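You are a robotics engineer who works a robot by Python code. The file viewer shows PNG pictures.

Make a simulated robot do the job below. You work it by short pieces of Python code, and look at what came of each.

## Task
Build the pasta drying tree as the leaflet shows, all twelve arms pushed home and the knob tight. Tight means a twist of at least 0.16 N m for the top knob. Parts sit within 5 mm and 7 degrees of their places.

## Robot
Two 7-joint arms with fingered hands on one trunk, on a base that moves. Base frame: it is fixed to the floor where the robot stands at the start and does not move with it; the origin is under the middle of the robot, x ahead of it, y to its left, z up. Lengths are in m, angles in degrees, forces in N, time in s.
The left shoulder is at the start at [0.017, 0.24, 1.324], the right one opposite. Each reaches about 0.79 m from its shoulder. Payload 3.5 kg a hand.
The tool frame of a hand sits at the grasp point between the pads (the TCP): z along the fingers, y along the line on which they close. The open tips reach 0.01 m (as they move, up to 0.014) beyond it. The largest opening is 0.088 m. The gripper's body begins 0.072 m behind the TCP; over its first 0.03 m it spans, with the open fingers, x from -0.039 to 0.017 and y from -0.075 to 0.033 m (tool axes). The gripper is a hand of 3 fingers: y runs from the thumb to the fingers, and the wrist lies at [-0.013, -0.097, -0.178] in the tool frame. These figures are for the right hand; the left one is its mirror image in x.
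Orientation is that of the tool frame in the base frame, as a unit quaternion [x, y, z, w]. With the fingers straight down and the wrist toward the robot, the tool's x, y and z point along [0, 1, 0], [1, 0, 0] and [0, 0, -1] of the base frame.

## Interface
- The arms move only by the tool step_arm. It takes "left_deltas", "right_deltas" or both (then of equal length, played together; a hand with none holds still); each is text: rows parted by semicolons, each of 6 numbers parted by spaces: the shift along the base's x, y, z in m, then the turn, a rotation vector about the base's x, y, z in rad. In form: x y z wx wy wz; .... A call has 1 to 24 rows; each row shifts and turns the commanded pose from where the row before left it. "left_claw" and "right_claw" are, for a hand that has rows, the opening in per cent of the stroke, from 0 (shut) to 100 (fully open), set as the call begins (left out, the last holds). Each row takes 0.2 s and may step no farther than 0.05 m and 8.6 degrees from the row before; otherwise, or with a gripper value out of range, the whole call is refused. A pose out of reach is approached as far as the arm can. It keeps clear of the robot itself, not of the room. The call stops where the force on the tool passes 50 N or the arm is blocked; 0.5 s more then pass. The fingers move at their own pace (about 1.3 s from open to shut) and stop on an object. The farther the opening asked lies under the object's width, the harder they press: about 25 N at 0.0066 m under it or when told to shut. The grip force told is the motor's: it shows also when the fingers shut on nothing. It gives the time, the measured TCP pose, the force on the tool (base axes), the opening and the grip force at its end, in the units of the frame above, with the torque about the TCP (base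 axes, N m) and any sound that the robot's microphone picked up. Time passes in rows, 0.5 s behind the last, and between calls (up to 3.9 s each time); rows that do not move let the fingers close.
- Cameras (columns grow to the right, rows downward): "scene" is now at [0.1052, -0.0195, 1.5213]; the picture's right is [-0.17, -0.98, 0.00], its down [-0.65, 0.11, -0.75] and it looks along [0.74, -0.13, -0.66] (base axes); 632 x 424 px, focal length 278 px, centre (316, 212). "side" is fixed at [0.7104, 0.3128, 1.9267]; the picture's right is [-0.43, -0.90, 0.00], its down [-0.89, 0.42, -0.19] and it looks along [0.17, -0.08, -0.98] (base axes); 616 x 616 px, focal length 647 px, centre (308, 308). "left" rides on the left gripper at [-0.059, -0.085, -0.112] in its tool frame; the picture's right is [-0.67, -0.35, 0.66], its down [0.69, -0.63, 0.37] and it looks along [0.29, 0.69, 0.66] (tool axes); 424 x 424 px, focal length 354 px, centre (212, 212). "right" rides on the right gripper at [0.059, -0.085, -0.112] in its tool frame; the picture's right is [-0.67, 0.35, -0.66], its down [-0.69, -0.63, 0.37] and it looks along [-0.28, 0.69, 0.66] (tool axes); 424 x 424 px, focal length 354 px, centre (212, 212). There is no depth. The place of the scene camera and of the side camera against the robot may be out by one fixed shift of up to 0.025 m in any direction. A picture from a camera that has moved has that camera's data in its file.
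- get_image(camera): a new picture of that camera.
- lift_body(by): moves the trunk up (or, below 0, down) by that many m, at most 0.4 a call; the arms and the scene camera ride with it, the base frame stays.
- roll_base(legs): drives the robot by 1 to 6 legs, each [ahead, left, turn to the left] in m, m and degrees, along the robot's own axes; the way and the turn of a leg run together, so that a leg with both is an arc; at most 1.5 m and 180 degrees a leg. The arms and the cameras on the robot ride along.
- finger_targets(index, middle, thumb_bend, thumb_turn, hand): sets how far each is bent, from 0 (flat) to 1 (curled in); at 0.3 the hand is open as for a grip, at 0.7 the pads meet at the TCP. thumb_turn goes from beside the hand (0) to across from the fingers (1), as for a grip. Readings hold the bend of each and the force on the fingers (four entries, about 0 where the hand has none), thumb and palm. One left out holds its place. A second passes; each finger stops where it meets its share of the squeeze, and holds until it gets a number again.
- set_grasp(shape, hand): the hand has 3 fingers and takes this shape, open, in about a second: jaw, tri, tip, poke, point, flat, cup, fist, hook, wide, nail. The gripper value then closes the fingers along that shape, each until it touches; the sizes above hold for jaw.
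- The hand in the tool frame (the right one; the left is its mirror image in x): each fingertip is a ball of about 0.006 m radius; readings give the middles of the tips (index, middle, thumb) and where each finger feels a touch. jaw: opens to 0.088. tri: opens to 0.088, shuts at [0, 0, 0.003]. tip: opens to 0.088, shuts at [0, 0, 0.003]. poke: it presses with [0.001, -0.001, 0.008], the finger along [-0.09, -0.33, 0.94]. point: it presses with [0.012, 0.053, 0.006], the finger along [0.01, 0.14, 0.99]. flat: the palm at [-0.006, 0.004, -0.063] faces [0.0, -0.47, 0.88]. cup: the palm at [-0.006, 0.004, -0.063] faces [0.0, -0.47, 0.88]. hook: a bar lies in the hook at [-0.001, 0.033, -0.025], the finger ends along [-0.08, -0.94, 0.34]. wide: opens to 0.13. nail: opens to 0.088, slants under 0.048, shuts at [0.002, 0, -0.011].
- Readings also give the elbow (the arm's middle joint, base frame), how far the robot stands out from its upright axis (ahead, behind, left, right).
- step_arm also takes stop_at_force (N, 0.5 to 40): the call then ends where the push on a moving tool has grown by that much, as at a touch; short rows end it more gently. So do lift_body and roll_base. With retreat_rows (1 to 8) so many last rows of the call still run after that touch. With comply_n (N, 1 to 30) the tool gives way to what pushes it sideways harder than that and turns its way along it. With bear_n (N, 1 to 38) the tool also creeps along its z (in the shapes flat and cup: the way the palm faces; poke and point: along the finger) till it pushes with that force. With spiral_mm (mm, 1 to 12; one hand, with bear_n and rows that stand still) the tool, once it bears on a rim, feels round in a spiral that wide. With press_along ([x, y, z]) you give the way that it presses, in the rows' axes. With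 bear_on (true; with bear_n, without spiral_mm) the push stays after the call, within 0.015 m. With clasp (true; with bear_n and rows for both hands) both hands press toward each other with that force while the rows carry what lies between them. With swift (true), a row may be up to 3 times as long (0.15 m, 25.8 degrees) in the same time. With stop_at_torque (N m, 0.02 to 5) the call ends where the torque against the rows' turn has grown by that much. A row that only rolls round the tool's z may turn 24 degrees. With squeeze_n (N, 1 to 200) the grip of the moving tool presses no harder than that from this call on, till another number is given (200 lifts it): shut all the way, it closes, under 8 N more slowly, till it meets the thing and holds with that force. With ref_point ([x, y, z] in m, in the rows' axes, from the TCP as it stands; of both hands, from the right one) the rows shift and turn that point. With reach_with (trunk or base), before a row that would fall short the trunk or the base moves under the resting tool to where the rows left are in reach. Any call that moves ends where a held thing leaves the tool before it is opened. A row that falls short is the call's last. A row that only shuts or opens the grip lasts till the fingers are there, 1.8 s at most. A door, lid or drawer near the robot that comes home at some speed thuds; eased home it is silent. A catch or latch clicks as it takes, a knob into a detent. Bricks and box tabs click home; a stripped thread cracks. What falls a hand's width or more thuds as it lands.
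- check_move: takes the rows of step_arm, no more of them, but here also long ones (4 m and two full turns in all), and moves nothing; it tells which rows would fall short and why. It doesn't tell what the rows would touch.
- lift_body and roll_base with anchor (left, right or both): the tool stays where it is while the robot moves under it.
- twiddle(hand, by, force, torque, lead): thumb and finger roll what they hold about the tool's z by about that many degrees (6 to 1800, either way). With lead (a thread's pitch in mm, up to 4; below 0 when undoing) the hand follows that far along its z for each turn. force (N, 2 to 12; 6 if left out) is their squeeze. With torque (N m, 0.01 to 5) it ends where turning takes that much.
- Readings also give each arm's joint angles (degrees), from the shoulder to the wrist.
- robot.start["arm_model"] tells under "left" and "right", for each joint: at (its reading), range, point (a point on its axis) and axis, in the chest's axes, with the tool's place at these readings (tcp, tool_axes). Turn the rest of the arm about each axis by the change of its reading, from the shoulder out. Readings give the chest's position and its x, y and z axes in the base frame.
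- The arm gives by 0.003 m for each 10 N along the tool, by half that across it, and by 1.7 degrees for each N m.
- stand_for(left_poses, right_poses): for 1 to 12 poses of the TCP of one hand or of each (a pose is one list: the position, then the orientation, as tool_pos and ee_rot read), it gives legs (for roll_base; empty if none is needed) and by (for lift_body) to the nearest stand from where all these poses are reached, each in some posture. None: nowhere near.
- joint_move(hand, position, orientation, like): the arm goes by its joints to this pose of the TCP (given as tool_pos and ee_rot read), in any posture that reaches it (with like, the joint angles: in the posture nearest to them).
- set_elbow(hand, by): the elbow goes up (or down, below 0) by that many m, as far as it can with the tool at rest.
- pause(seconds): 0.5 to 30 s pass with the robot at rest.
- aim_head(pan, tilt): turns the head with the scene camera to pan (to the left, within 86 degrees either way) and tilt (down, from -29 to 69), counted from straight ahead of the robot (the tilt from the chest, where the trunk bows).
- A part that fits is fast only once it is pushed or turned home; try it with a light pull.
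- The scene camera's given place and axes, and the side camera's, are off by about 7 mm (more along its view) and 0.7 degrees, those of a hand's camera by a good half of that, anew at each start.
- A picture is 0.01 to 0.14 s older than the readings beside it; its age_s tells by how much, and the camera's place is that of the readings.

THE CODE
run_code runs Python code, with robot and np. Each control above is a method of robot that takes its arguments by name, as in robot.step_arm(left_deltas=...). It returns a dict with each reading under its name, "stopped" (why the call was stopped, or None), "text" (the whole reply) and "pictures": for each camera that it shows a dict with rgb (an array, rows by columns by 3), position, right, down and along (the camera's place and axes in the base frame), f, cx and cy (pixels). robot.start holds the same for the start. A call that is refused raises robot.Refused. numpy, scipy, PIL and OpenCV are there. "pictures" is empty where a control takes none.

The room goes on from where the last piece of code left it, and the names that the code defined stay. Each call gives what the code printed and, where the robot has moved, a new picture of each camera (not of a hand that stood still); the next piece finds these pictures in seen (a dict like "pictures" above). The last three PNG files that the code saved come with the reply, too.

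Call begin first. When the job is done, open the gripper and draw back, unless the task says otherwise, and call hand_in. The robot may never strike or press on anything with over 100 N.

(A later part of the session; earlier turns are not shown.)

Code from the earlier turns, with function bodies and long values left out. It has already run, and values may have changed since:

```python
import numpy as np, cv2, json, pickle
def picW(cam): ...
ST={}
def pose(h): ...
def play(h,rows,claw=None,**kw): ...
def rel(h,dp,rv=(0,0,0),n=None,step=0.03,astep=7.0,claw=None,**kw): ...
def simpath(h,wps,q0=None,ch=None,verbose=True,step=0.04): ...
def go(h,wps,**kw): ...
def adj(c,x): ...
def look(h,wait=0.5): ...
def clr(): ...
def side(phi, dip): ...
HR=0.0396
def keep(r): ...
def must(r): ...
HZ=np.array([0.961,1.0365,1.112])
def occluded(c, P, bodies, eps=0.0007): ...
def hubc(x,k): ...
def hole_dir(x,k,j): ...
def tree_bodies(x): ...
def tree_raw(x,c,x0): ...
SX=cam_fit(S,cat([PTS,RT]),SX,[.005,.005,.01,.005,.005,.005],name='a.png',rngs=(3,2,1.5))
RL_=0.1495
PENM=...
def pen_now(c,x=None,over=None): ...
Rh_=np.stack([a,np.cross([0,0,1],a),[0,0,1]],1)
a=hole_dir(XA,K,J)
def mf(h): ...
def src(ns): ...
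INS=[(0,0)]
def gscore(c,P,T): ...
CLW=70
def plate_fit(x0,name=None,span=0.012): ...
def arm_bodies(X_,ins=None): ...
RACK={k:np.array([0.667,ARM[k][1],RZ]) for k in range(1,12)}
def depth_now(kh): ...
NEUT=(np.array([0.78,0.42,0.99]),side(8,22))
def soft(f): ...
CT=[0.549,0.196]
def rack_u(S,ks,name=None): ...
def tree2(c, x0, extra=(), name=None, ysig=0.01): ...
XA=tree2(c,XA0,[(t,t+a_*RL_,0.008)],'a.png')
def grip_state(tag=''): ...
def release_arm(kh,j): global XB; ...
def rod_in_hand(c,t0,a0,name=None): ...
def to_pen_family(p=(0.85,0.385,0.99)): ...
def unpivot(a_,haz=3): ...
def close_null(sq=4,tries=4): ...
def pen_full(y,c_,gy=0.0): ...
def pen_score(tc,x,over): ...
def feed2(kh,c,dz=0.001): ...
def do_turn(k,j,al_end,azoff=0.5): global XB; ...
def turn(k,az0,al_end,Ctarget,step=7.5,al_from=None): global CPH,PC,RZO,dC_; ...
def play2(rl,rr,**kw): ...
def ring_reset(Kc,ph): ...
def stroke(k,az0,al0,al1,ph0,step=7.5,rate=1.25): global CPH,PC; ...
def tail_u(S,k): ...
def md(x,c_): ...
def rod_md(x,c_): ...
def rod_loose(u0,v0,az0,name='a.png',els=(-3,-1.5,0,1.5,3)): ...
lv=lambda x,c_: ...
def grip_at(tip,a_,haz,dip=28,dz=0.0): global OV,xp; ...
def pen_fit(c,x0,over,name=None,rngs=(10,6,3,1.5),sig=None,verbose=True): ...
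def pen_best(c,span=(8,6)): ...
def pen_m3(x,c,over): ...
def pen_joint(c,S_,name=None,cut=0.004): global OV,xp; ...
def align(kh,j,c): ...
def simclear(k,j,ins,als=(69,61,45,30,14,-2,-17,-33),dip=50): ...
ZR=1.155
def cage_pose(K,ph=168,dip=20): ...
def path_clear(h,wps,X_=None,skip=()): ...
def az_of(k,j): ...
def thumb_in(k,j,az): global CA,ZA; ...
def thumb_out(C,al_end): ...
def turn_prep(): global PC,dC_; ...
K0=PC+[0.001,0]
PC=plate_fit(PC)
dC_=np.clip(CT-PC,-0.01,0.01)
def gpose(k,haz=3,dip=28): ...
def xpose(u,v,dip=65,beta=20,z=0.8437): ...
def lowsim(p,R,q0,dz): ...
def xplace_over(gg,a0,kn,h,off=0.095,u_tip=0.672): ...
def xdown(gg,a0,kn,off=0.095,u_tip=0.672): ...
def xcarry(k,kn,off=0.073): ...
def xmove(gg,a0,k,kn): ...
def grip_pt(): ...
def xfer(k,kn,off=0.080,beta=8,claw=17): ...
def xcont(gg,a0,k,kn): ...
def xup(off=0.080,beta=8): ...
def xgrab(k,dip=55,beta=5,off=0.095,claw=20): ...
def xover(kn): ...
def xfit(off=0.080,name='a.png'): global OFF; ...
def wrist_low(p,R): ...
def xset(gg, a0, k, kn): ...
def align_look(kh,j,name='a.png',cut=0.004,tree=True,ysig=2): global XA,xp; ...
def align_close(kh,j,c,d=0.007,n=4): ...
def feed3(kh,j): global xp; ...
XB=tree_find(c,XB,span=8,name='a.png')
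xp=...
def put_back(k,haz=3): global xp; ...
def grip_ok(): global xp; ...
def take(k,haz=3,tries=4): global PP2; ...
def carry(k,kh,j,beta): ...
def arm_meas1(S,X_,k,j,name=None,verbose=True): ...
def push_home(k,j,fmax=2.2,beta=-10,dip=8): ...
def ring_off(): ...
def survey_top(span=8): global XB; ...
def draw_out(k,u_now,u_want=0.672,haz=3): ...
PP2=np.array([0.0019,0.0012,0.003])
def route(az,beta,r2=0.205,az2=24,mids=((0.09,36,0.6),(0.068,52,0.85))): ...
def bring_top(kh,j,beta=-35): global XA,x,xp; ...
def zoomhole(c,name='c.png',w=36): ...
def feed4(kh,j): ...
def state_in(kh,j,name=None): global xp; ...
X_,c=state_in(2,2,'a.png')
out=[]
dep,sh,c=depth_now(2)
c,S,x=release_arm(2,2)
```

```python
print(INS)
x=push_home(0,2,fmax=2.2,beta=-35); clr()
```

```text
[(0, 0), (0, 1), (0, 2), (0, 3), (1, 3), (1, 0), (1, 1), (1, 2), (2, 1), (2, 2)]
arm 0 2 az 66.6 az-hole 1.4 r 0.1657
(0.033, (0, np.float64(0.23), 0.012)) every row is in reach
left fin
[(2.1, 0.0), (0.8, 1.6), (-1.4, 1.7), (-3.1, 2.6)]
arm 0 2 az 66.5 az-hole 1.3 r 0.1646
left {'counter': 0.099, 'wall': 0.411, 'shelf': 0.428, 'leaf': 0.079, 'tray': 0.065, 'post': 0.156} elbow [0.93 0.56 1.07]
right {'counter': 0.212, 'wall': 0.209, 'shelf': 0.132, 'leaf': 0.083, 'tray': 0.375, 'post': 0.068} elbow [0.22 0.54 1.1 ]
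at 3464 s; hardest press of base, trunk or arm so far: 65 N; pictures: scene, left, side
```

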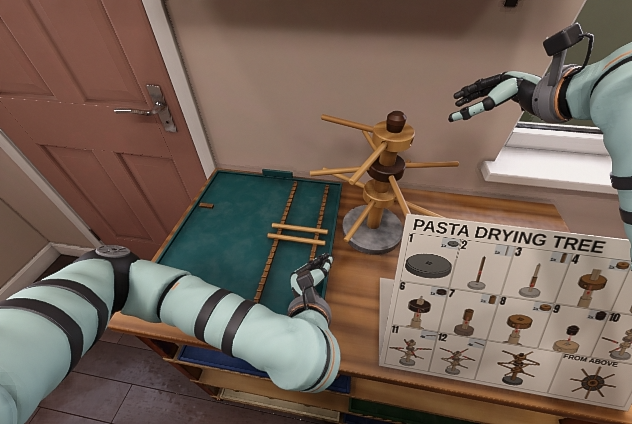

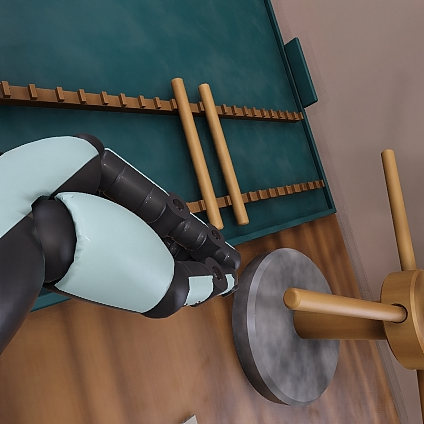

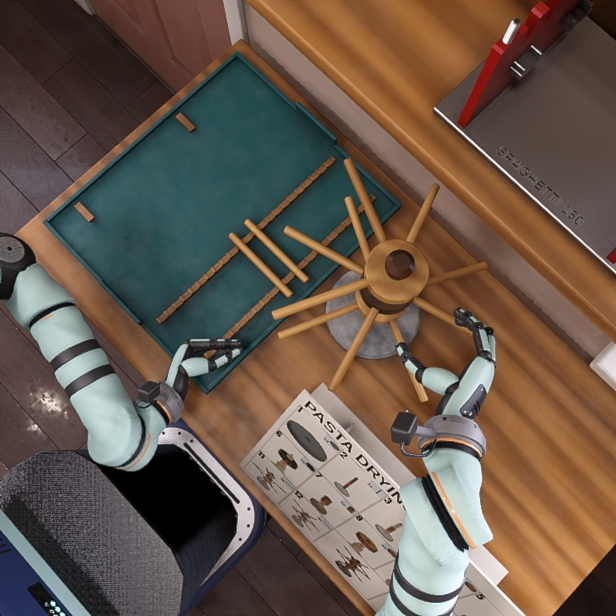

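```python
print(src(['turn_prep','thumb_in','stroke','thumb_out','ring_reset','ring_off','ring_on','survey_top','to_thumb_family','soft','plate_fit','hub3','span_check','arm_meas1']))
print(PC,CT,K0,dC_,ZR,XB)
```

```text
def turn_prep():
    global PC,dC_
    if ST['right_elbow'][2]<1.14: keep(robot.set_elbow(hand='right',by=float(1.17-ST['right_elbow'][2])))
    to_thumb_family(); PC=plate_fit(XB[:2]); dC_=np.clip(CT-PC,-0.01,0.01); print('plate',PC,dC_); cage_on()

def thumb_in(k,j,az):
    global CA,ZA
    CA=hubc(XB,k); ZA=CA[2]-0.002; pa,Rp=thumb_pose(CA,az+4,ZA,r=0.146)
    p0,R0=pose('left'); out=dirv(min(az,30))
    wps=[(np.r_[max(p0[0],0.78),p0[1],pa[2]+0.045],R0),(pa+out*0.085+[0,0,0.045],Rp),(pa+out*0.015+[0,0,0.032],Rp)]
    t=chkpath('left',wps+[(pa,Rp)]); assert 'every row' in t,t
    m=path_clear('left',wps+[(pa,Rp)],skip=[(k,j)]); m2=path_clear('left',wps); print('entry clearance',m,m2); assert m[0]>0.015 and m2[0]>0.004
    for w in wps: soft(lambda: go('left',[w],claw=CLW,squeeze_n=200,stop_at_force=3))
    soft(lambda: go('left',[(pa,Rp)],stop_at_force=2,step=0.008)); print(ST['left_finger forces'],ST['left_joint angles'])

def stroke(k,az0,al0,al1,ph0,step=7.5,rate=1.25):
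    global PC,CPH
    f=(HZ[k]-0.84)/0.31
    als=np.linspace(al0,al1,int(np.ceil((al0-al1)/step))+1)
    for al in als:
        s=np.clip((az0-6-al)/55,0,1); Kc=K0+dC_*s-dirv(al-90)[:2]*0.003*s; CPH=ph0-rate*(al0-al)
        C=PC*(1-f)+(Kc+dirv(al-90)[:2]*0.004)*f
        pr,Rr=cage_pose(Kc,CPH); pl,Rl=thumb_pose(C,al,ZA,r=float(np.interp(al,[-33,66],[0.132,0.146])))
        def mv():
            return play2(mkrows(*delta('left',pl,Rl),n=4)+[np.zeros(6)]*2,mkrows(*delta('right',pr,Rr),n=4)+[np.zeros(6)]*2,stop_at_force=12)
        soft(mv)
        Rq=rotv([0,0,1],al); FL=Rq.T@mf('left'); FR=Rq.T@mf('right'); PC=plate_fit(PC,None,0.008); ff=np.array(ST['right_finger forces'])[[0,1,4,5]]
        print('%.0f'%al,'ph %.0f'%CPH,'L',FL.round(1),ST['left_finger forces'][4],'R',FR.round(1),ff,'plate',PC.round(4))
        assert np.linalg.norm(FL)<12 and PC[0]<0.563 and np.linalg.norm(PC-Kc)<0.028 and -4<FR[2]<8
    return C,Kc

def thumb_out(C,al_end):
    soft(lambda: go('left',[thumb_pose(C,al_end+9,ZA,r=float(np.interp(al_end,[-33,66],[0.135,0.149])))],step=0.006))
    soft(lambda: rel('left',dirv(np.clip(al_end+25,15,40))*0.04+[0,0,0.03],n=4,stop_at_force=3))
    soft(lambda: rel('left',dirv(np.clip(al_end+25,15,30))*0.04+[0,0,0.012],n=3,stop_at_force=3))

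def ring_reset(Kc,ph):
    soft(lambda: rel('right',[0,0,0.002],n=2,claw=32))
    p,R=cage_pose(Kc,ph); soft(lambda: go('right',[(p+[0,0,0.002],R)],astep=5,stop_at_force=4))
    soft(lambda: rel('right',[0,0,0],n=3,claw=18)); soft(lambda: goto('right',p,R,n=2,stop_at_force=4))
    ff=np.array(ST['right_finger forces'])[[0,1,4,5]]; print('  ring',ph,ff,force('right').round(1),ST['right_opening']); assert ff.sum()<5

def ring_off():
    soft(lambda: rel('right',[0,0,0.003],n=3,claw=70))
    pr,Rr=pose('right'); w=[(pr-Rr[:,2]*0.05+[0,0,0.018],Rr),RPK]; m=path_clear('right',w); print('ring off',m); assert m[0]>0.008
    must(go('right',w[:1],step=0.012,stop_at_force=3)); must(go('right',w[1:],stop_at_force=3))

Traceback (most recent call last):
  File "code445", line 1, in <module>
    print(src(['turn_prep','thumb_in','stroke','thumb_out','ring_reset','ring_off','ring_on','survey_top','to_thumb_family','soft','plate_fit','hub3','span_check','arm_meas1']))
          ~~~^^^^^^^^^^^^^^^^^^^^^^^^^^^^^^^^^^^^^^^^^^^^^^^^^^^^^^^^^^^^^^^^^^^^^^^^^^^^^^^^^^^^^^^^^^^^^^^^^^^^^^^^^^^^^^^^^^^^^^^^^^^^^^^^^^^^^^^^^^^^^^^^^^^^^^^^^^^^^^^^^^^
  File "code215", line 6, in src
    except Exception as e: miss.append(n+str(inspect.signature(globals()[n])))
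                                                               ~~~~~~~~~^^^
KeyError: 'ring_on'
at 3464 s; hardest press of base, trunk or arm so far: 65 N; pictures: none, as the robot has not moved
```

```python
src(['cage_on','cage_pose','thumb_pose','survey_top','to_thumb_family','soft','plate_fit','hub3','span_check','arm_meas1','az_of'])
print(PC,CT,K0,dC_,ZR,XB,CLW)
```

```text
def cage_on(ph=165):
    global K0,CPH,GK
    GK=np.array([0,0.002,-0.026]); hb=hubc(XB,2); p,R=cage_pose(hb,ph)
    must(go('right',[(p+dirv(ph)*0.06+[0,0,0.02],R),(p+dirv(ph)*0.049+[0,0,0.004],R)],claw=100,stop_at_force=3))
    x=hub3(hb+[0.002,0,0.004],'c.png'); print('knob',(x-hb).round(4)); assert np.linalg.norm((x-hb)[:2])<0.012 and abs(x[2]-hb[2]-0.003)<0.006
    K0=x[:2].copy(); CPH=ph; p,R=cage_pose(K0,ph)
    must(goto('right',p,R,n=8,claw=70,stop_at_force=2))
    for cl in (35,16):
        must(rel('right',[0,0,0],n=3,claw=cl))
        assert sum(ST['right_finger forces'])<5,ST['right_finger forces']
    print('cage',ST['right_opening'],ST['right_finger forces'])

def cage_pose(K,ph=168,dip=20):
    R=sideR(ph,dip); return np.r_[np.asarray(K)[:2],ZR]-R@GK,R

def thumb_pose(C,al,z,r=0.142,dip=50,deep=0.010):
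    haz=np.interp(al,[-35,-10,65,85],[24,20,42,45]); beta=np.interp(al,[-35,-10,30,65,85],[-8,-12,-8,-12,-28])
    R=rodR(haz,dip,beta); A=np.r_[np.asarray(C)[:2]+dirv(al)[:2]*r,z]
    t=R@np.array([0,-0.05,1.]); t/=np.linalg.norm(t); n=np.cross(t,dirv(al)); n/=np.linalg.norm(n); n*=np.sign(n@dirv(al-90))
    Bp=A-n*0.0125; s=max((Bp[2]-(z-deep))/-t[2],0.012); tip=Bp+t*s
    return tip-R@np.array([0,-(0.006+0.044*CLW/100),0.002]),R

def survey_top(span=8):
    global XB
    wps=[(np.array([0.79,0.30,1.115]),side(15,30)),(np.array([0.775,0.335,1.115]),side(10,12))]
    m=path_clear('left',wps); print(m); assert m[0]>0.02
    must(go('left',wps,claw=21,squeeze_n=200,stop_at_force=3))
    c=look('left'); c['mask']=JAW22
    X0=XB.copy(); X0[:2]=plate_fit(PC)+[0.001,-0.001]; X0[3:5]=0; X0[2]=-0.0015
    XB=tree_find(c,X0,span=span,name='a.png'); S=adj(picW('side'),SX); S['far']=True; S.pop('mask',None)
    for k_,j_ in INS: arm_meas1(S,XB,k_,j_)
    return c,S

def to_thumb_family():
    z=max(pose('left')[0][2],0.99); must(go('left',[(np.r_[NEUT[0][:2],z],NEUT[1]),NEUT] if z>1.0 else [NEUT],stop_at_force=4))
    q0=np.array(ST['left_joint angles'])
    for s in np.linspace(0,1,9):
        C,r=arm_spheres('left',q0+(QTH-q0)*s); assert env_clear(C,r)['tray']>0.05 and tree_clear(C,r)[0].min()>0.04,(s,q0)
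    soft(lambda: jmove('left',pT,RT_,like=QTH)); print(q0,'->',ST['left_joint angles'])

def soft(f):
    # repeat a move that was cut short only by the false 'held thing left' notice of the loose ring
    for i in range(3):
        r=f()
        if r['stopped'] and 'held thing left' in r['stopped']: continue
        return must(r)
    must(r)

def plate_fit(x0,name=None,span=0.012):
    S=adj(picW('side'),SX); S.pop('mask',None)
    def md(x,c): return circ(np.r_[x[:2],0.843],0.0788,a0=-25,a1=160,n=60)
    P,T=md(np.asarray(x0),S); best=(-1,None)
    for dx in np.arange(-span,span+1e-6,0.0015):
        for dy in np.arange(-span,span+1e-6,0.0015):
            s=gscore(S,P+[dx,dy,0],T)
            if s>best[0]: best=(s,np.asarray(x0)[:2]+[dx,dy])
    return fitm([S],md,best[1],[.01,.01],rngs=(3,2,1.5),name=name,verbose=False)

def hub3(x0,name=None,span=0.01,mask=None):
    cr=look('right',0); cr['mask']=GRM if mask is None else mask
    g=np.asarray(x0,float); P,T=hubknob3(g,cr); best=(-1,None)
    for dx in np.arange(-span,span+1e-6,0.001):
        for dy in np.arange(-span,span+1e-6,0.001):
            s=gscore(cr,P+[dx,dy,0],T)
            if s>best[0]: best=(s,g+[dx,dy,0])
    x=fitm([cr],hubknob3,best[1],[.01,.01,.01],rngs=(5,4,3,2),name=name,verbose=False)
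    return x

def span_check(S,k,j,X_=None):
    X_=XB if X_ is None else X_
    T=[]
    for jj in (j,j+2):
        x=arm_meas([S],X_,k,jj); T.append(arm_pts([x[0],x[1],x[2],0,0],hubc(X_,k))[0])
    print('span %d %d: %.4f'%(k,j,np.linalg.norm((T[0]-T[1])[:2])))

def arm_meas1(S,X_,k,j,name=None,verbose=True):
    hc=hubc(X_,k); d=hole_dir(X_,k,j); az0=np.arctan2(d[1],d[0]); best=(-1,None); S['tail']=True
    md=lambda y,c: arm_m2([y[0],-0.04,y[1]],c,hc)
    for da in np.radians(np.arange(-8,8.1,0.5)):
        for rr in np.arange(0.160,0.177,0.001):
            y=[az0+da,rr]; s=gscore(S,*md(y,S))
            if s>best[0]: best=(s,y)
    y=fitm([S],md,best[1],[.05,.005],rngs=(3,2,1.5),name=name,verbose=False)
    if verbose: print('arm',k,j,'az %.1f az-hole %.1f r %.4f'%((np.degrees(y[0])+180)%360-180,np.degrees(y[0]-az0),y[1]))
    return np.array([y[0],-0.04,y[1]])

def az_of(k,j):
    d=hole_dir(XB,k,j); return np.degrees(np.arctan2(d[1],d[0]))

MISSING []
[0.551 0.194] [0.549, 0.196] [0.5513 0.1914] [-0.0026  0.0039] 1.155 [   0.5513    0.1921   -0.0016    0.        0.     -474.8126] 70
at 3464 s; hardest press of base, trunk or arm so far: 65 N; pictures: none, as the robot has not moved
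```

```python
print(NEUT[0],path_clear('left',[NEUT]))
must(rel('left',[0.03,0.01,0.015],n=2,claw=21,squeeze_n=200,stop_at_force=3))
turn_prep(); clr()
```

```text
[0.78 0.42 0.99] (0.069, (0, np.float64(0.08), 0.016))
[ 57.7  86.9 -96.4 123.4  92.   30.   41.6] -> [25.0, 73.1, -42.9, 126.0, 47.9, -30.2, 100.4]
plate [0.5509 0.1936] [-0.0019  0.0024]
knob [-0.0007 -0.0005  0.0024]
cage 0.0134 [0.0, 0.0, 0.1, 0.0, 0.0, 0.0]
left {'counter': 0.145, 'wall': 0.375, 'shelf': 0.39, 'leaf': 0.217, 'tray': 0.111, 'post': 0.186} elbow [1.1  0.7  1.14]
right {'counter': 0.212, 'wall': 0.161, 'shelf': 0.159, 'leaf': 0.029, 'tray': 0.287, 'post': -0.002} elbow [0.26 0.53 1.09]
at 3483 s; hardest press of base, trunk or arm so far: 65 N; pictures: scene, right, left, side, c.png
```

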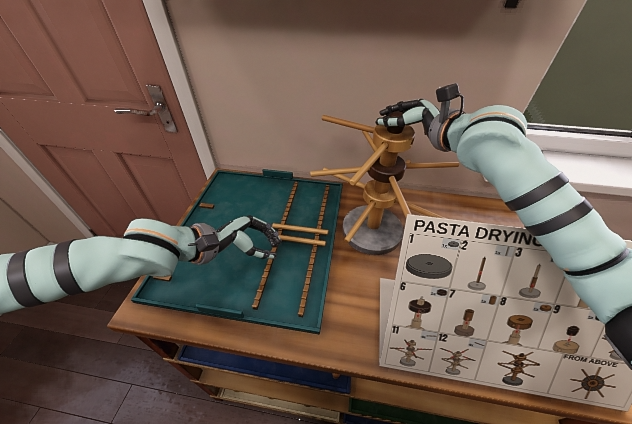

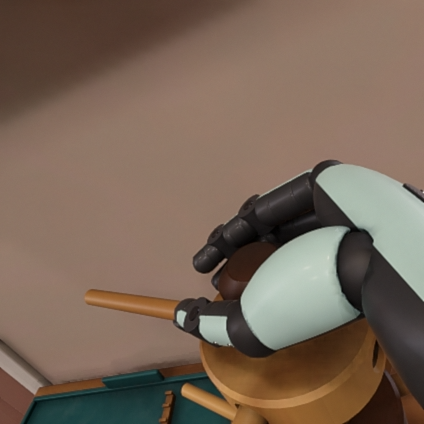

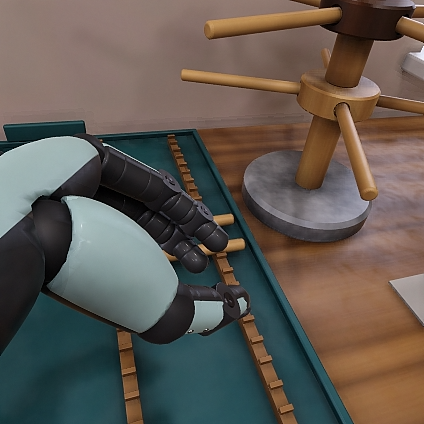

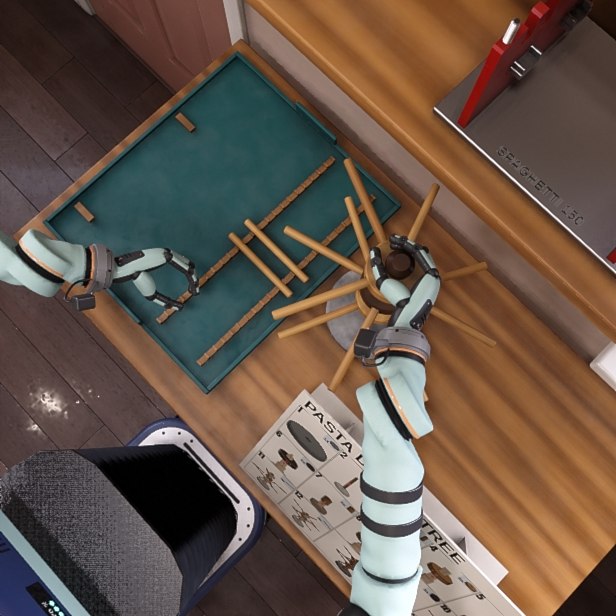

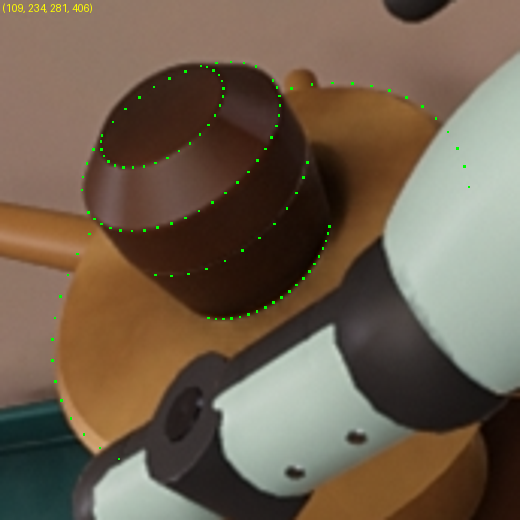

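```python
print(ST['right_elbow'],ST['right_joint angles'])
simpath('right',[cage_pose(K0,ph) for ph in (155,145,135,125,116)])
S=adj(picW('side'),SX); S['far']=True; S.pop('mask',None); x=arm_meas1(S,XB,1,2)
```

```text
[0.4703, 0.3612, 1.0924] [56.2, 28.5, -30.3, 87.2, 52.3, -48.8, 103.6]
   [0.574 0.183 1.146] [ 53.  22. -27.  90.  36. -58. 117.] err 0.000 0.0 {'counter': 0.189, 'wall': 0.16, 'shelf': 0.164, 'leaf': 0.028, 'tray': 0.283, 'post': -0.004} elbow [0.28 0.53 1.07]
   [0.572 0.179 1.146] [ 52.  16. -25.  92.  24. -68. 127.] err 0.000 0.0 {'counter': 0.174, 'wall': 0.162, 'shelf': 0.165, 'leaf': 0.029, 'tray': 0.282, 'post': -0.002} elbow [0.31 0.54 1.06]
   [0.569 0.176 1.146] [ 52.  10. -24.  91.  12. -76. 136.] err 0.000 0.0 {'counter': 0.167, 'wall': 0.165, 'shelf': 0.164, 'leaf': 0.031, 'tray': 0.281, 'post': -0.003} elbow [0.34 0.54 1.05]
   [0.566 0.173 1.146] [ 53.   4. -23.  88.   3. -84. 144.] err 0.000 0.0 {'counter': 0.167, 'wall': 0.169, 'shelf': 0.161, 'leaf': 0.033, 'tray': 0.266, 'post': -0.003} elbow [0.37 0.54 1.05]
   [0.563 0.17  1.146] [ 55.  -1. -23.  84.  -5. -91. 152.] err 0.000 0.0 {'counter': 0.172, 'wall': 0.173, 'shelf': 0.157, 'leaf': 0.033, 'tray': 0.251, 'post': -0.005} elbow [0.4  0.55 1.05]
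arm 1 2 az 15.6 az-hole -4.6 r 0.1649
at 3483 s; hardest press of base, trunk or arm so far: 65 N; pictures: none, as the robot has not moved
```

```python
r=keep(robot.set_elbow(hand='right',by=0.08)); print(r['stopped'],ST['right_elbow'],ST['right_finger forces']); clr()
az=15.6; thumb_in(1,2,az); clr()
```

```text
None [0.4367, 0.336, 1.1666] [0.0, 0.0, 0.1, 0.1, 0.0, 0.0]
left {'counter': 0.145, 'wall': 0.375, 'shelf': 0.39, 'leaf': 0.217, 'tray': 0.111, 'post': 0.187} elbow [1.1  0.7  1.14]
right {'counter': 0.287, 'wall': 0.161, 'shelf': 0.159, 'leaf': 0.054, 'tray': 0.287, 'post': -0.002} elbow [0.22 0.52 1.17]
entry clearance (0.068, (3, np.float64(1.0), 0.016)) (0.022, (2, np.float64(1.0), 0.012))
[0.0, 0.1, 0.1, 0.1, 0.1, 0.0] [62.7, 48.5, -56.3, 94.3, 61.9, -67.3, 126.8]
left {'counter': 0.178, 'wall': 0.198, 'shelf': 0.228, 'leaf': 0.172, 'tray': 0.144, 'post': 0.077} elbow [0.98 0.54 1.15]
right {'counter': 0.286, 'wall': 0.161, 'shelf': 0.159, 'leaf': 0.054, 'tray': 0.287, 'post': -0.003} elbow [0.22 0.52 1.17]
at 3500 s; hardest press of base, trunk or arm so far: 65 N; pictures: scene, left, side
```

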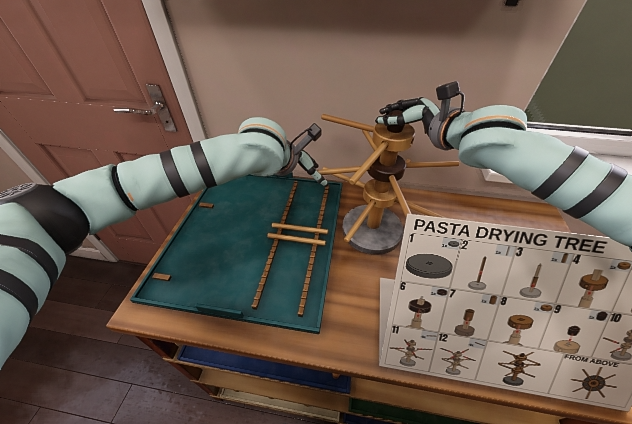

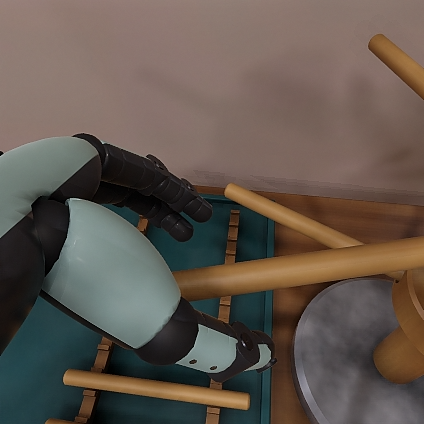

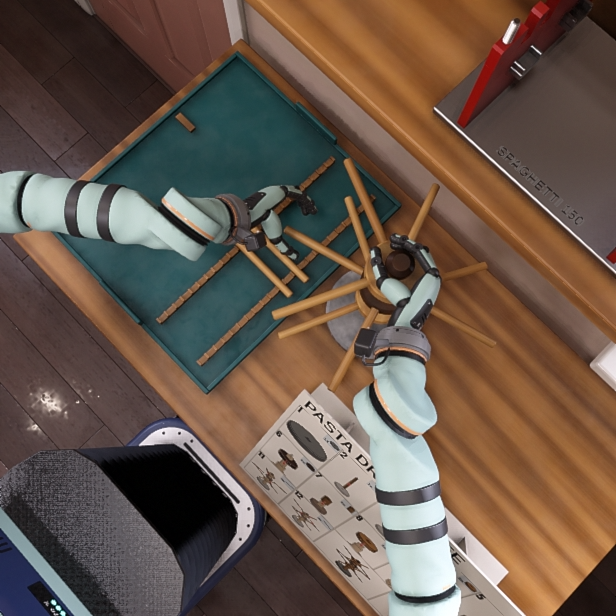

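```python
stroke(1,az,az-3,az-7,165,rate=0)
C,Kc=stroke(1,az,az-12,-29,160,rate=1.0); clr()
```

```text
13 ph 165 L [-0.2 -0.2 -0.2] 0.4 R [0.2 0.2 0.1] [0.  0.  0.  0.1] plate [0.5507 0.1938]
9 ph 165 L [-0.1  2.9  0. ] 3.7 R [ 0.1 -0.3  0.2] [0.5 0.2 0.  0. ] plate [0.5507 0.1938]
4 ph 160 L [-0.5  4.6 -0.4] 4.4 R [ 0.5 -1.2  1.3] [1.5 1.  0.  0.1] plate [0.5535 0.1906]
-3 ph 153 L [-0.9  5.3 -0.5] 5.0 R [ 1.9 -4.4  1.7] [3.2 2.3 0.  0.1] plate [0.5528 0.1869]
-9 ph 147 L [-2.1  6.3 -0.7] 6.5 R [ 0.6 -6.   4.2] [5.1 2.9 0.1 0. ] plate [0.5495 0.1847]
-16 ph 140 L [-0.9  6.1 -0.4] 5.9 R [-1.5 -5.3  3.4] [4.5 1.4 0.1 0. ] plate [0.5466 0.185 ]
-22 ph 134 L [ 0.2  6.  -0.6] 5.9 R [-0.2 -4.9  1.4] [2.1 3.6 0.1 0. ] plate [0.5455 0.1907]
-29 ph 127 L [-0.5  6.   0.2] 5.9 R [-0.2 -6.1  3.5] [2.4 4.9 0.1 0.1] plate [0.543  0.1928]
left {'counter': 0.174, 'wall': 0.078, 'shelf': 0.187, 'leaf': 0.233, 'tray': 0.14, 'post': 0.066} elbow [0.87 0.49 1.17]
right {'counter': 0.185, 'wall': 0.174, 'shelf': 0.165, 'leaf': 0.037, 'tray': 0.283, 'post': -0.003} elbow [0.34 0.53 1.07]
at 3513 s; hardest press of base, trunk or arm so far: 65 N; pictures: scene, right, left, side
```

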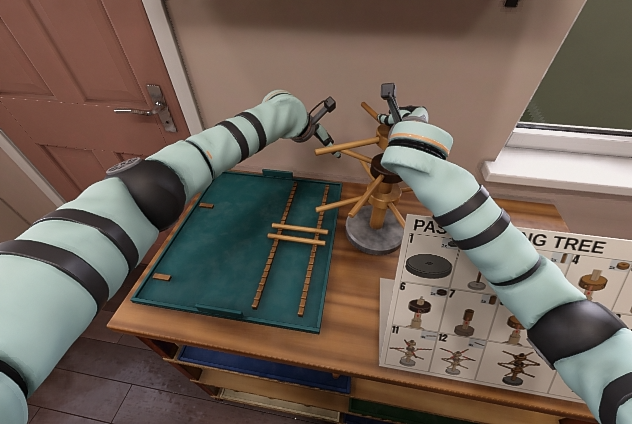

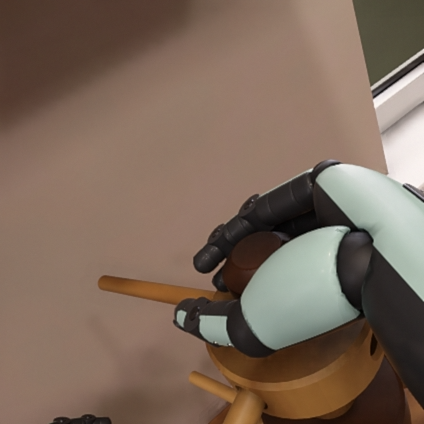

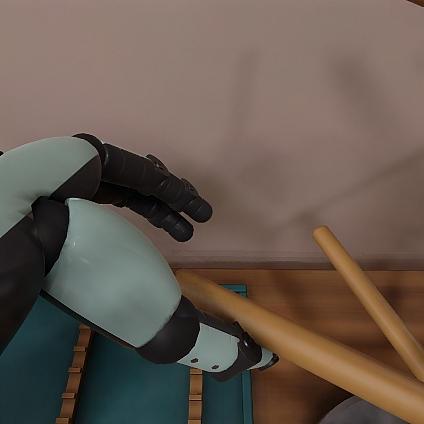

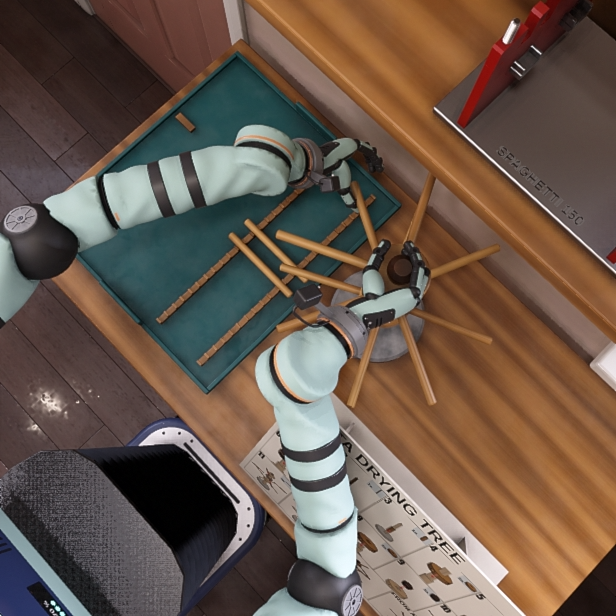

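```python
XB[5]-=39; XB[:2]=PC
thumb_out(C,-29)
ring_reset(PC+[0.001,0],165); K0=PC+[0.001,0]
if ST['right_elbow'][2]<1.14: keep(robot.set_elbow(hand='right',by=float(1.17-ST['right_elbow'][2])))
w=[(np.array([0.80,0.22,1.07]),side(18,48)),(np.array([0.80,0.30,1.05]),side(15,45))]; m=path_clear('left',w); print(m,pose('left')[0]); assert m[0]>0.02
soft(lambda: go('left',w,stop_at_force=3))
PC=plate_fit(PC); XB[:2]=K0; dC_=np.clip(CT-PC,-0.01,0.01); print(PC,dC_)
S=adj(picW('side'),SX); S['far']=True; S.pop('mask',None)
for k_,j_ in ((1,2),(2,2),(2,1),(0,2)): arm_meas1(S,XB,k_,j_)
x=arm_meas1(S,XB,1,3,'b.png'); clr()
```

```text
ring 165 [0. 0. 0. 0.] [-0.4  0.  -1. ] 0.0166
(0.074, (0, np.float64(0.17), 0.012)) [0.7607 0.1413 1.0553]
[0.5429 0.1928] [0.0061 0.0032]
arm 1 2 az -23.5 az-hole -4.7 r 0.1654
arm 2 2 az 26.2 az-hole 0.0 r 0.1659
arm 2 1 az -61.2 az-hole 2.6 r 0.1608
arm 0 2 az 27.6 az-hole 1.4 r 0.1652
arm 1 3 az 66.9 az-hole -4.3 r 0.1652
left {'counter': 0.217, 'wall': 0.275, 'shelf': 0.275, 'leaf': 0.26, 'tray': 0.183, 'post': 0.212} elbow [1.09 0.66 1.19]
right {'counter': 0.288, 'wall': 0.165, 'shelf': 0.161, 'leaf': 0.055, 'tray': 0.288, 'post': -0.001} elbow [0.21 0.52 1.17]
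at 3532 s; hardest press of base, trunk or arm so far: 65 N; pictures: scene, right, left, side, b.png
```

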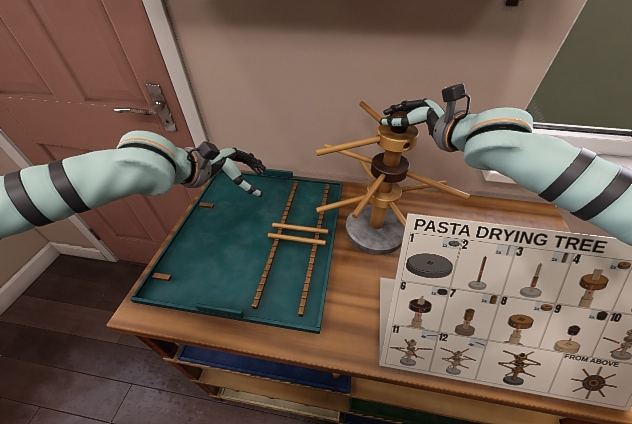

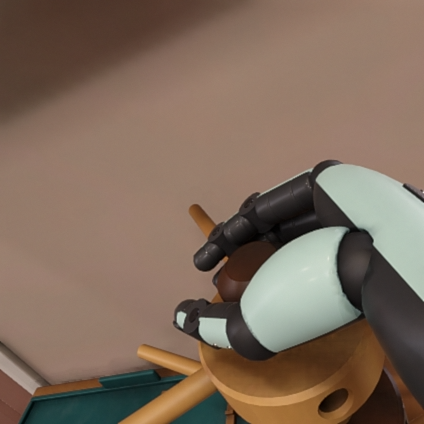

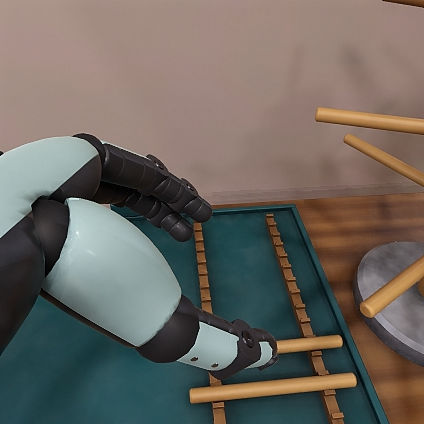

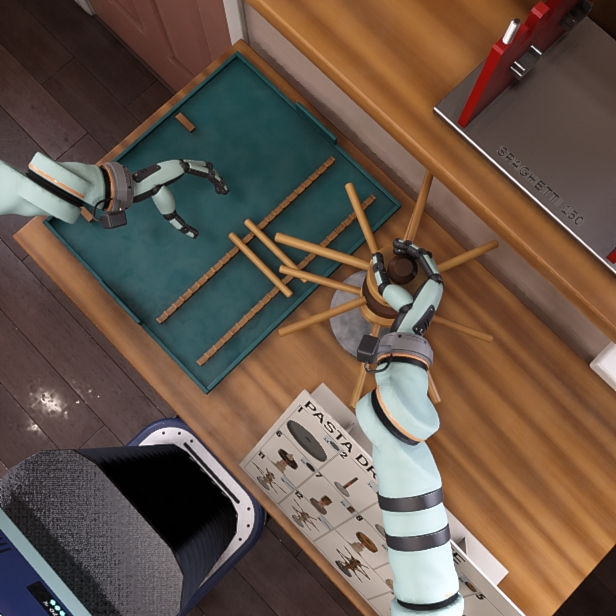

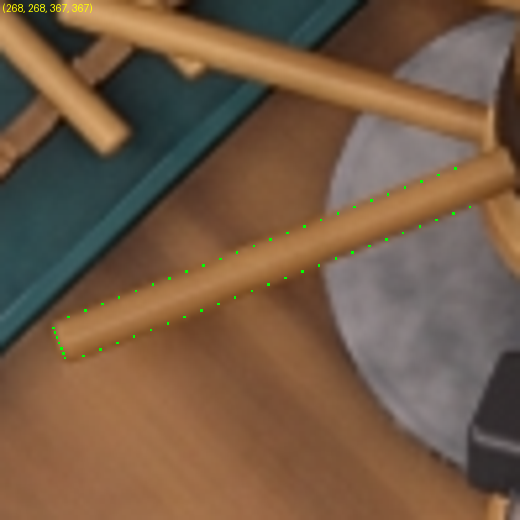

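```python
az=66.9; thumb_in(1,3,az); clr()
```

```text
entry clearance (0.024, (2, np.float64(0.8), 0.022)) (0.02, (2, np.float64(1.0), 0.012))
[0.0, 0.0, 0.0, 0.1, 0.1, 0.0] [61.2, 32.7, -55.2, 106.7, 63.4, -104.0, 168.0]
left {'counter': 0.168, 'wall': 0.289, 'shelf': 0.259, 'leaf': 0.058, 'tray': 0.135, 'post': 0.028} elbow [0.91 0.52 1.11]
right {'counter': 0.289, 'wall': 0.162, 'shelf': 0.16, 'leaf': 0.055, 'tray': 0.288, 'post': -0.001} elbow [0.21 0.52 1.17]
at 3545 s; hardest press of base, trunk or arm so far: 65 N; pictures: scene, left, side
```

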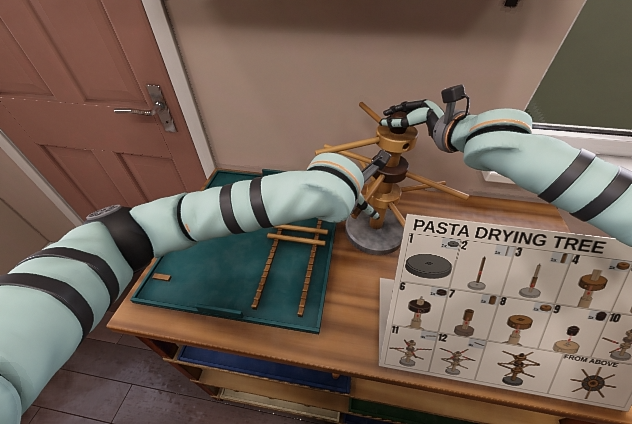

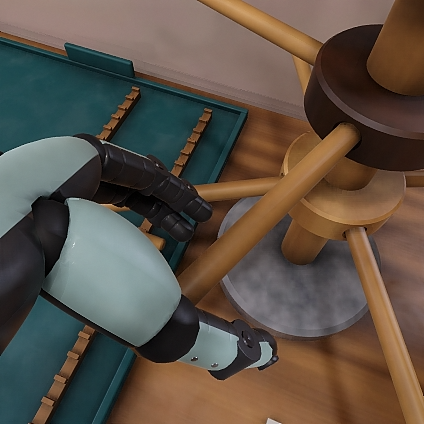

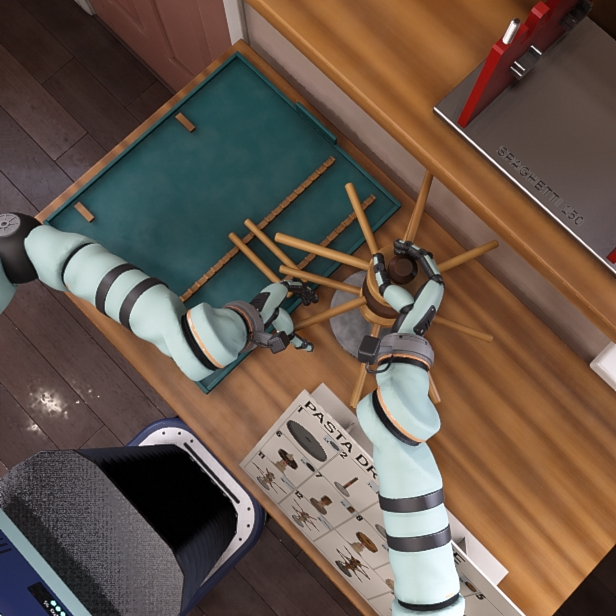

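```python
stroke(1,az,az-3,az-8,165,rate=0)
C,Kc=stroke(1,az,az-13,9.5,160,rate=0.97); clr()
```

```text
64 ph 165 L [-0.1 -0.1  0.5] 0.2 R [ 0.1 -0.3 -0.4] [0. 0. 0. 0.] plate [0.5429 0.1929]
59 ph 165 L [-0.1  4.4  1.3] 4.8 R [-0.  -0.4 -0.1] [0.1 0.7 0.1 0.1] plate [0.5429 0.1936]
54 ph 160 L [1.5 5.1 2.7] 6.2 R [ 0.6 -1.2  0.8] [0.2 1.4 1.3 0. ] plate [0.546  0.1946]
47 ph 153 L [0.2 4.5 1.9] 5.1 R [ 1.4 -1.5  0.7] [0.2 1.2 1.2 0. ] plate [0.5509 0.1916]
39 ph 146 L [0.5 6.5 2.2] 6.9 R [ 0.6 -3.9  0.2] [1.3 2.6 2.1 0.1] plate [0.5522 0.1898]
32 ph 138 L [0.2 5.9 0. ] 5.5 R [-1.3 -3.6  0.4] [1.6 2.5 1.1 0.1] plate [0.55 0.19]
24 ph 131 L [0.8 5.7 1.5] 5.6 R [-0.7 -2.9 -0. ] [1.1 2.3 0.6 0. ] plate [0.5518 0.1913]
17 ph 124 L [-1.3  5.4  0.4] 5.4 R [ 0.7 -4.   0.5] [0.5 2.5 1.7 0. ] plate [0.5527 0.1906]
10 ph 117 L [-0.6  5.2 -0.2] 5.8 R [-0.9 -3.5  0.4] [1.4 2.1 0.8 0. ] plate [0.5524 0.1907]
left {'counter': 0.178, 'wall': 0.173, 'shelf': 0.21, 'leaf': 0.188, 'tray': 0.144, 'post': 0.079} elbow [0.96 0.54 1.12]
right {'counter': 0.181, 'wall': 0.18, 'shelf': 0.161, 'leaf': 0.037, 'tray': 0.267, 'post': -0.005} elbow [0.37 0.53 1.06]
at 3560 s; hardest press of base, trunk or arm so far: 65 N; pictures: scene, right, left, side
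```

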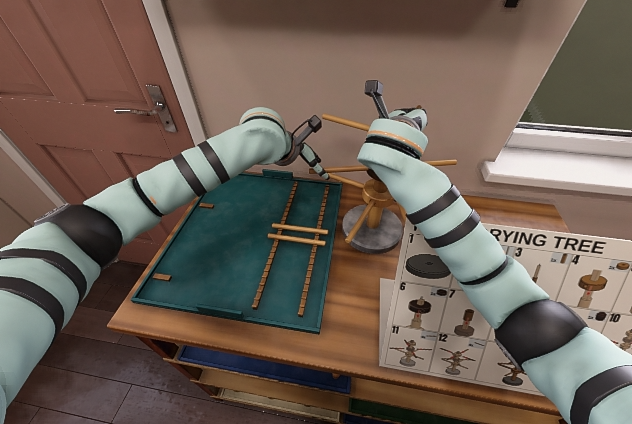

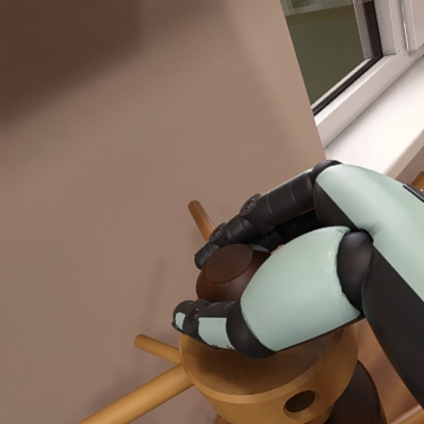

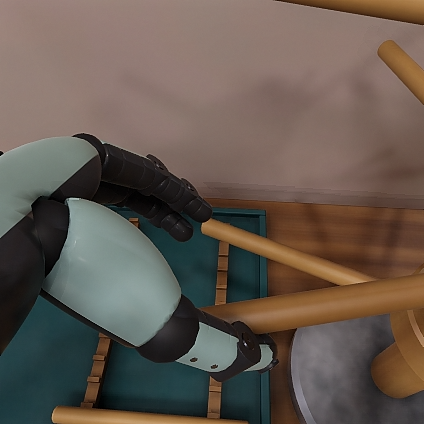

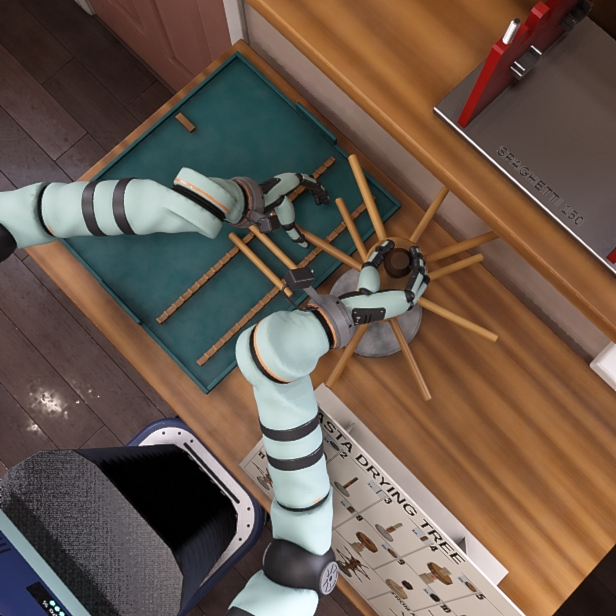

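```python
XB[5]-=52; XB[:2]=PC
thumb_out(C,9.5)
ring_off()
c,S=survey_top(); print(XB); print(rack_u(S,[5,6]),tail_u(S,5),tail_u(S,6)); clr()
```

```text
ring off (0.039, (0, np.float64(0.25), 0.016))
(0.069, (0, np.float64(0.17), 0.016))
fit [   0.5529    0.1893   -0.001    -0.0063   -0.0025 -565.033 ] sd [0.0006 0.0005 0.0003 0.0028 0.0022 0.4092] n 133 med|r| 0.26 inl 0.88
arm 0 0 az 158.8 az-hole 3.8 r 0.1680
arm 0 1 az -112.3 az-hole 2.7 r 0.1643
arm 0 2 az -20.7 az-hole 4.3 r 0.1644
arm 0 3 az 68.9 az-hole 4.0 r 0.1658
arm 1 3 az 16.1 az-hole -3.8 r 0.1664
arm 1 0 az 106.7 az-hole -3.3 r 0.1656
arm 1 1 az -160.5 az-hole -0.5 r 0.1638
arm 1 2 az -73.4 az-hole -3.3 r 0.1660
arm 2 1 az -111.6 az-hole 3.4 r 0.1542
arm 2 2 az -23.3 az-hole 1.7 r 0.1652
[   0.5529    0.1893   -0.001    -0.0063   -0.0025 -565.033 ]
{5: array([0.6661, 0.2738]), 6: array([0.6654, 0.2369])} [0.665  0.2729] [0.6637 0.2371]
left {'counter': 0.255, 'wall': 0.308, 'shelf': 0.269, 'leaf': 0.243, 'tray': 0.227, 'post': 0.192} elbow [1.09 0.7  1.12]
right {'counter': 0.22, 'wall': 0.209, 'shelf': 0.132, 'leaf': 0.087, 'tray': 0.376, 'post': 0.069} elbow [0.22 0.54 1.1 ]
at 3582 s; hardest press of base, trunk or arm so far: 65 N; pictures: scene, right, left, side, a.png
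```

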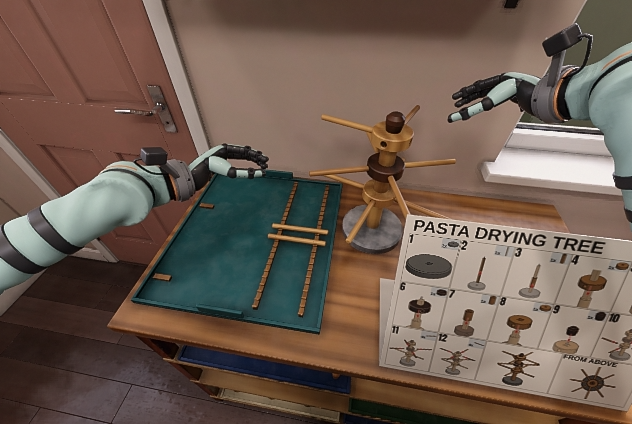

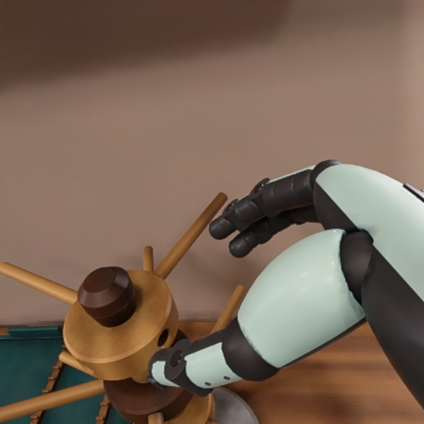

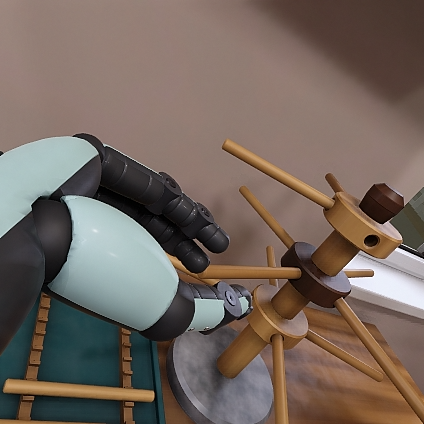

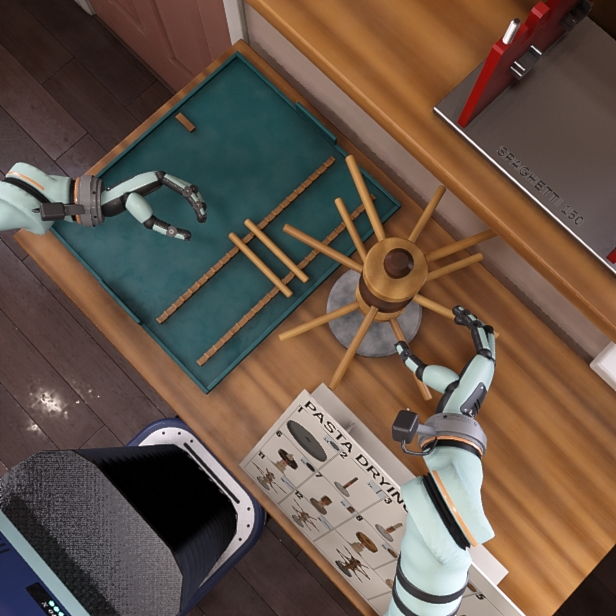

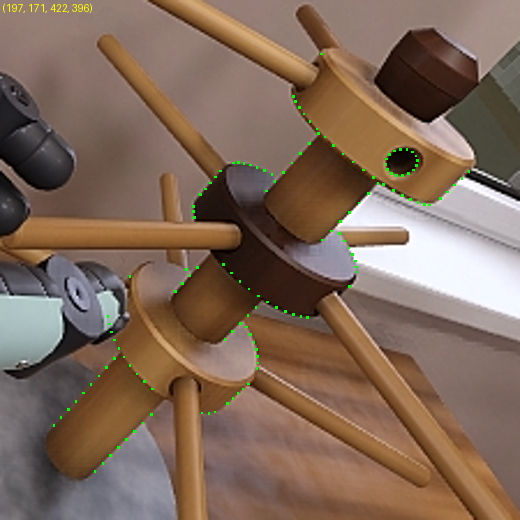

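```python
XB[3:5]=0
to_pen_family((0.85,0.33,0.99))
RACK[5][1]=0.2731
o,o2=draw_out(5,0.6661)
RACK[5][0]=o[0]; assert 0.669<o[0]<0.676
```

```text
[ 15.1  58.  -14.5  96.3 119.2 -42.8  28.7] -> [ 26.  73. -39.  97. 147. -25.   4.] 6.230503369510236e-06 0.012566756046794053
already
cam dv -0.0007
pinch open 0.0042 f [2.3 1.1 3.5] g [ 0.0005 -0.0005] tips [[-5.3, 7.2], [8.8, 8.5], [0.3, -11.3]]
drawn open 0.0042 f [2.1 1.3 2.8] g [ 0.0005 -0.0005] tips [[-5.3, 7.2], [8.8, 8.5], [0.3, -11.3]]
[0.6712 0.2728] [0.6697 0.2729]
at 3607 s; hardest press of base, trunk or arm so far: 65 N; pictures: scene, left, side
```

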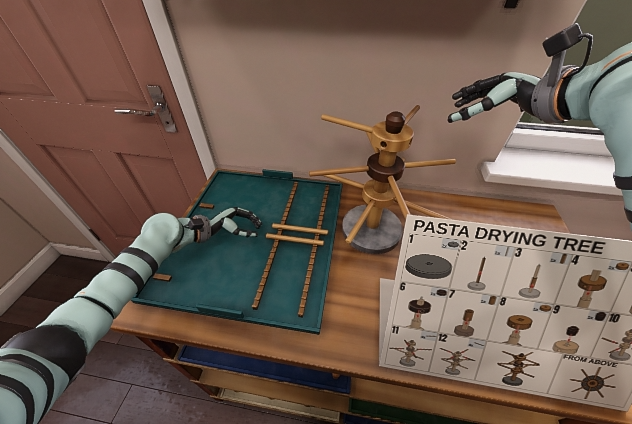

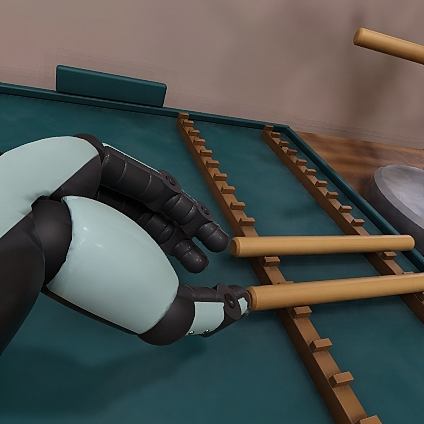

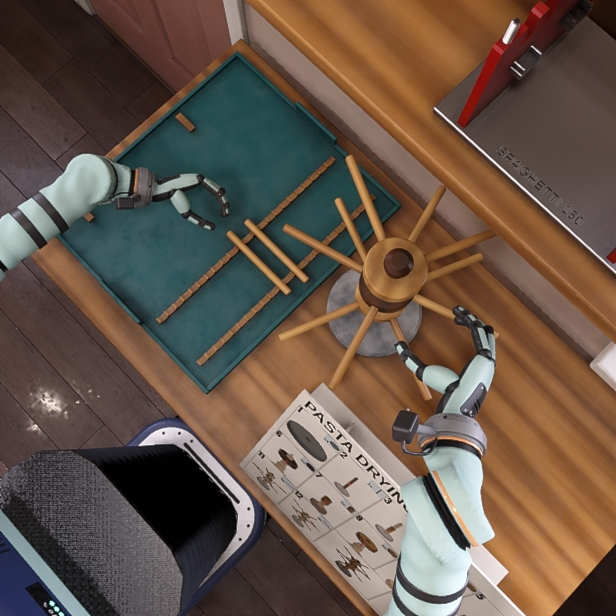

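```python
print(ST['left_joint angles']); clr()
ok=take(5); print(ok,PP2)
```

```text
[25.1, 37.0, -13.9, 61.9, 124.0, -53.5, 3.9]
left {'counter': 0.03, 'wall': 0.244, 'shelf': 0.429, 'leaf': 0.349, 'tray': -0.004, 'post': 0.25} elbow [0.98 0.66 1.01]
right {'counter': 0.219, 'wall': 0.209, 'shelf': 0.132, 'leaf': 0.087, 'tray': 0.376, 'post': 0.068} elbow [0.22 0.54 1.1 ]
cam dv -0.0002
close F(tool) [-0.7  0.1 -0.1] z 0.8461 open 0.0076 f [1.8 1.2 2.5] g [ 0.0004 -0.001 ] tips [[-4.7, 8.1], [10.2, 7.5], [-0.2, -12.2]]
pivot open 0.0072 f [1.3 1.8 2.5] g [ 0.0009 -0.0004] tips [[-4.9, 7.0], [10.2, 7.5], [1.3, -11.0]]
7N open 0.0053 f [3.  3.4 3.3] g [ 0.0004 -0.0001] tips [[-4.9, 7.0], [8.6, 7.9], [-0.4, -9.8]]
wait open 0.0053 f [3.2 3.4 3.3] g [ 0.0004 -0.0001] tips [[-4.9, 7.0], [8.6, 7.9], [-0.4, -9.8]]
pen: g [-0.0003  0.    ] ang [-6.62 -1.78] open 0.0053 [3.2, 3.4, 0.0, 0.0, 3.3, 0.0]
gx -0.0003 ang [-6.6 -1.8] ratio 0.94 open 0.0053 OK
gx -0.0003 ang [-6.6 -1.8] ratio 0.97 open 0.0053 OK
True [0.0019 0.0012 0.003 ]
at 3626 s; hardest press of base, trunk or arm so far: 65 N; pictures: scene, left, side
```

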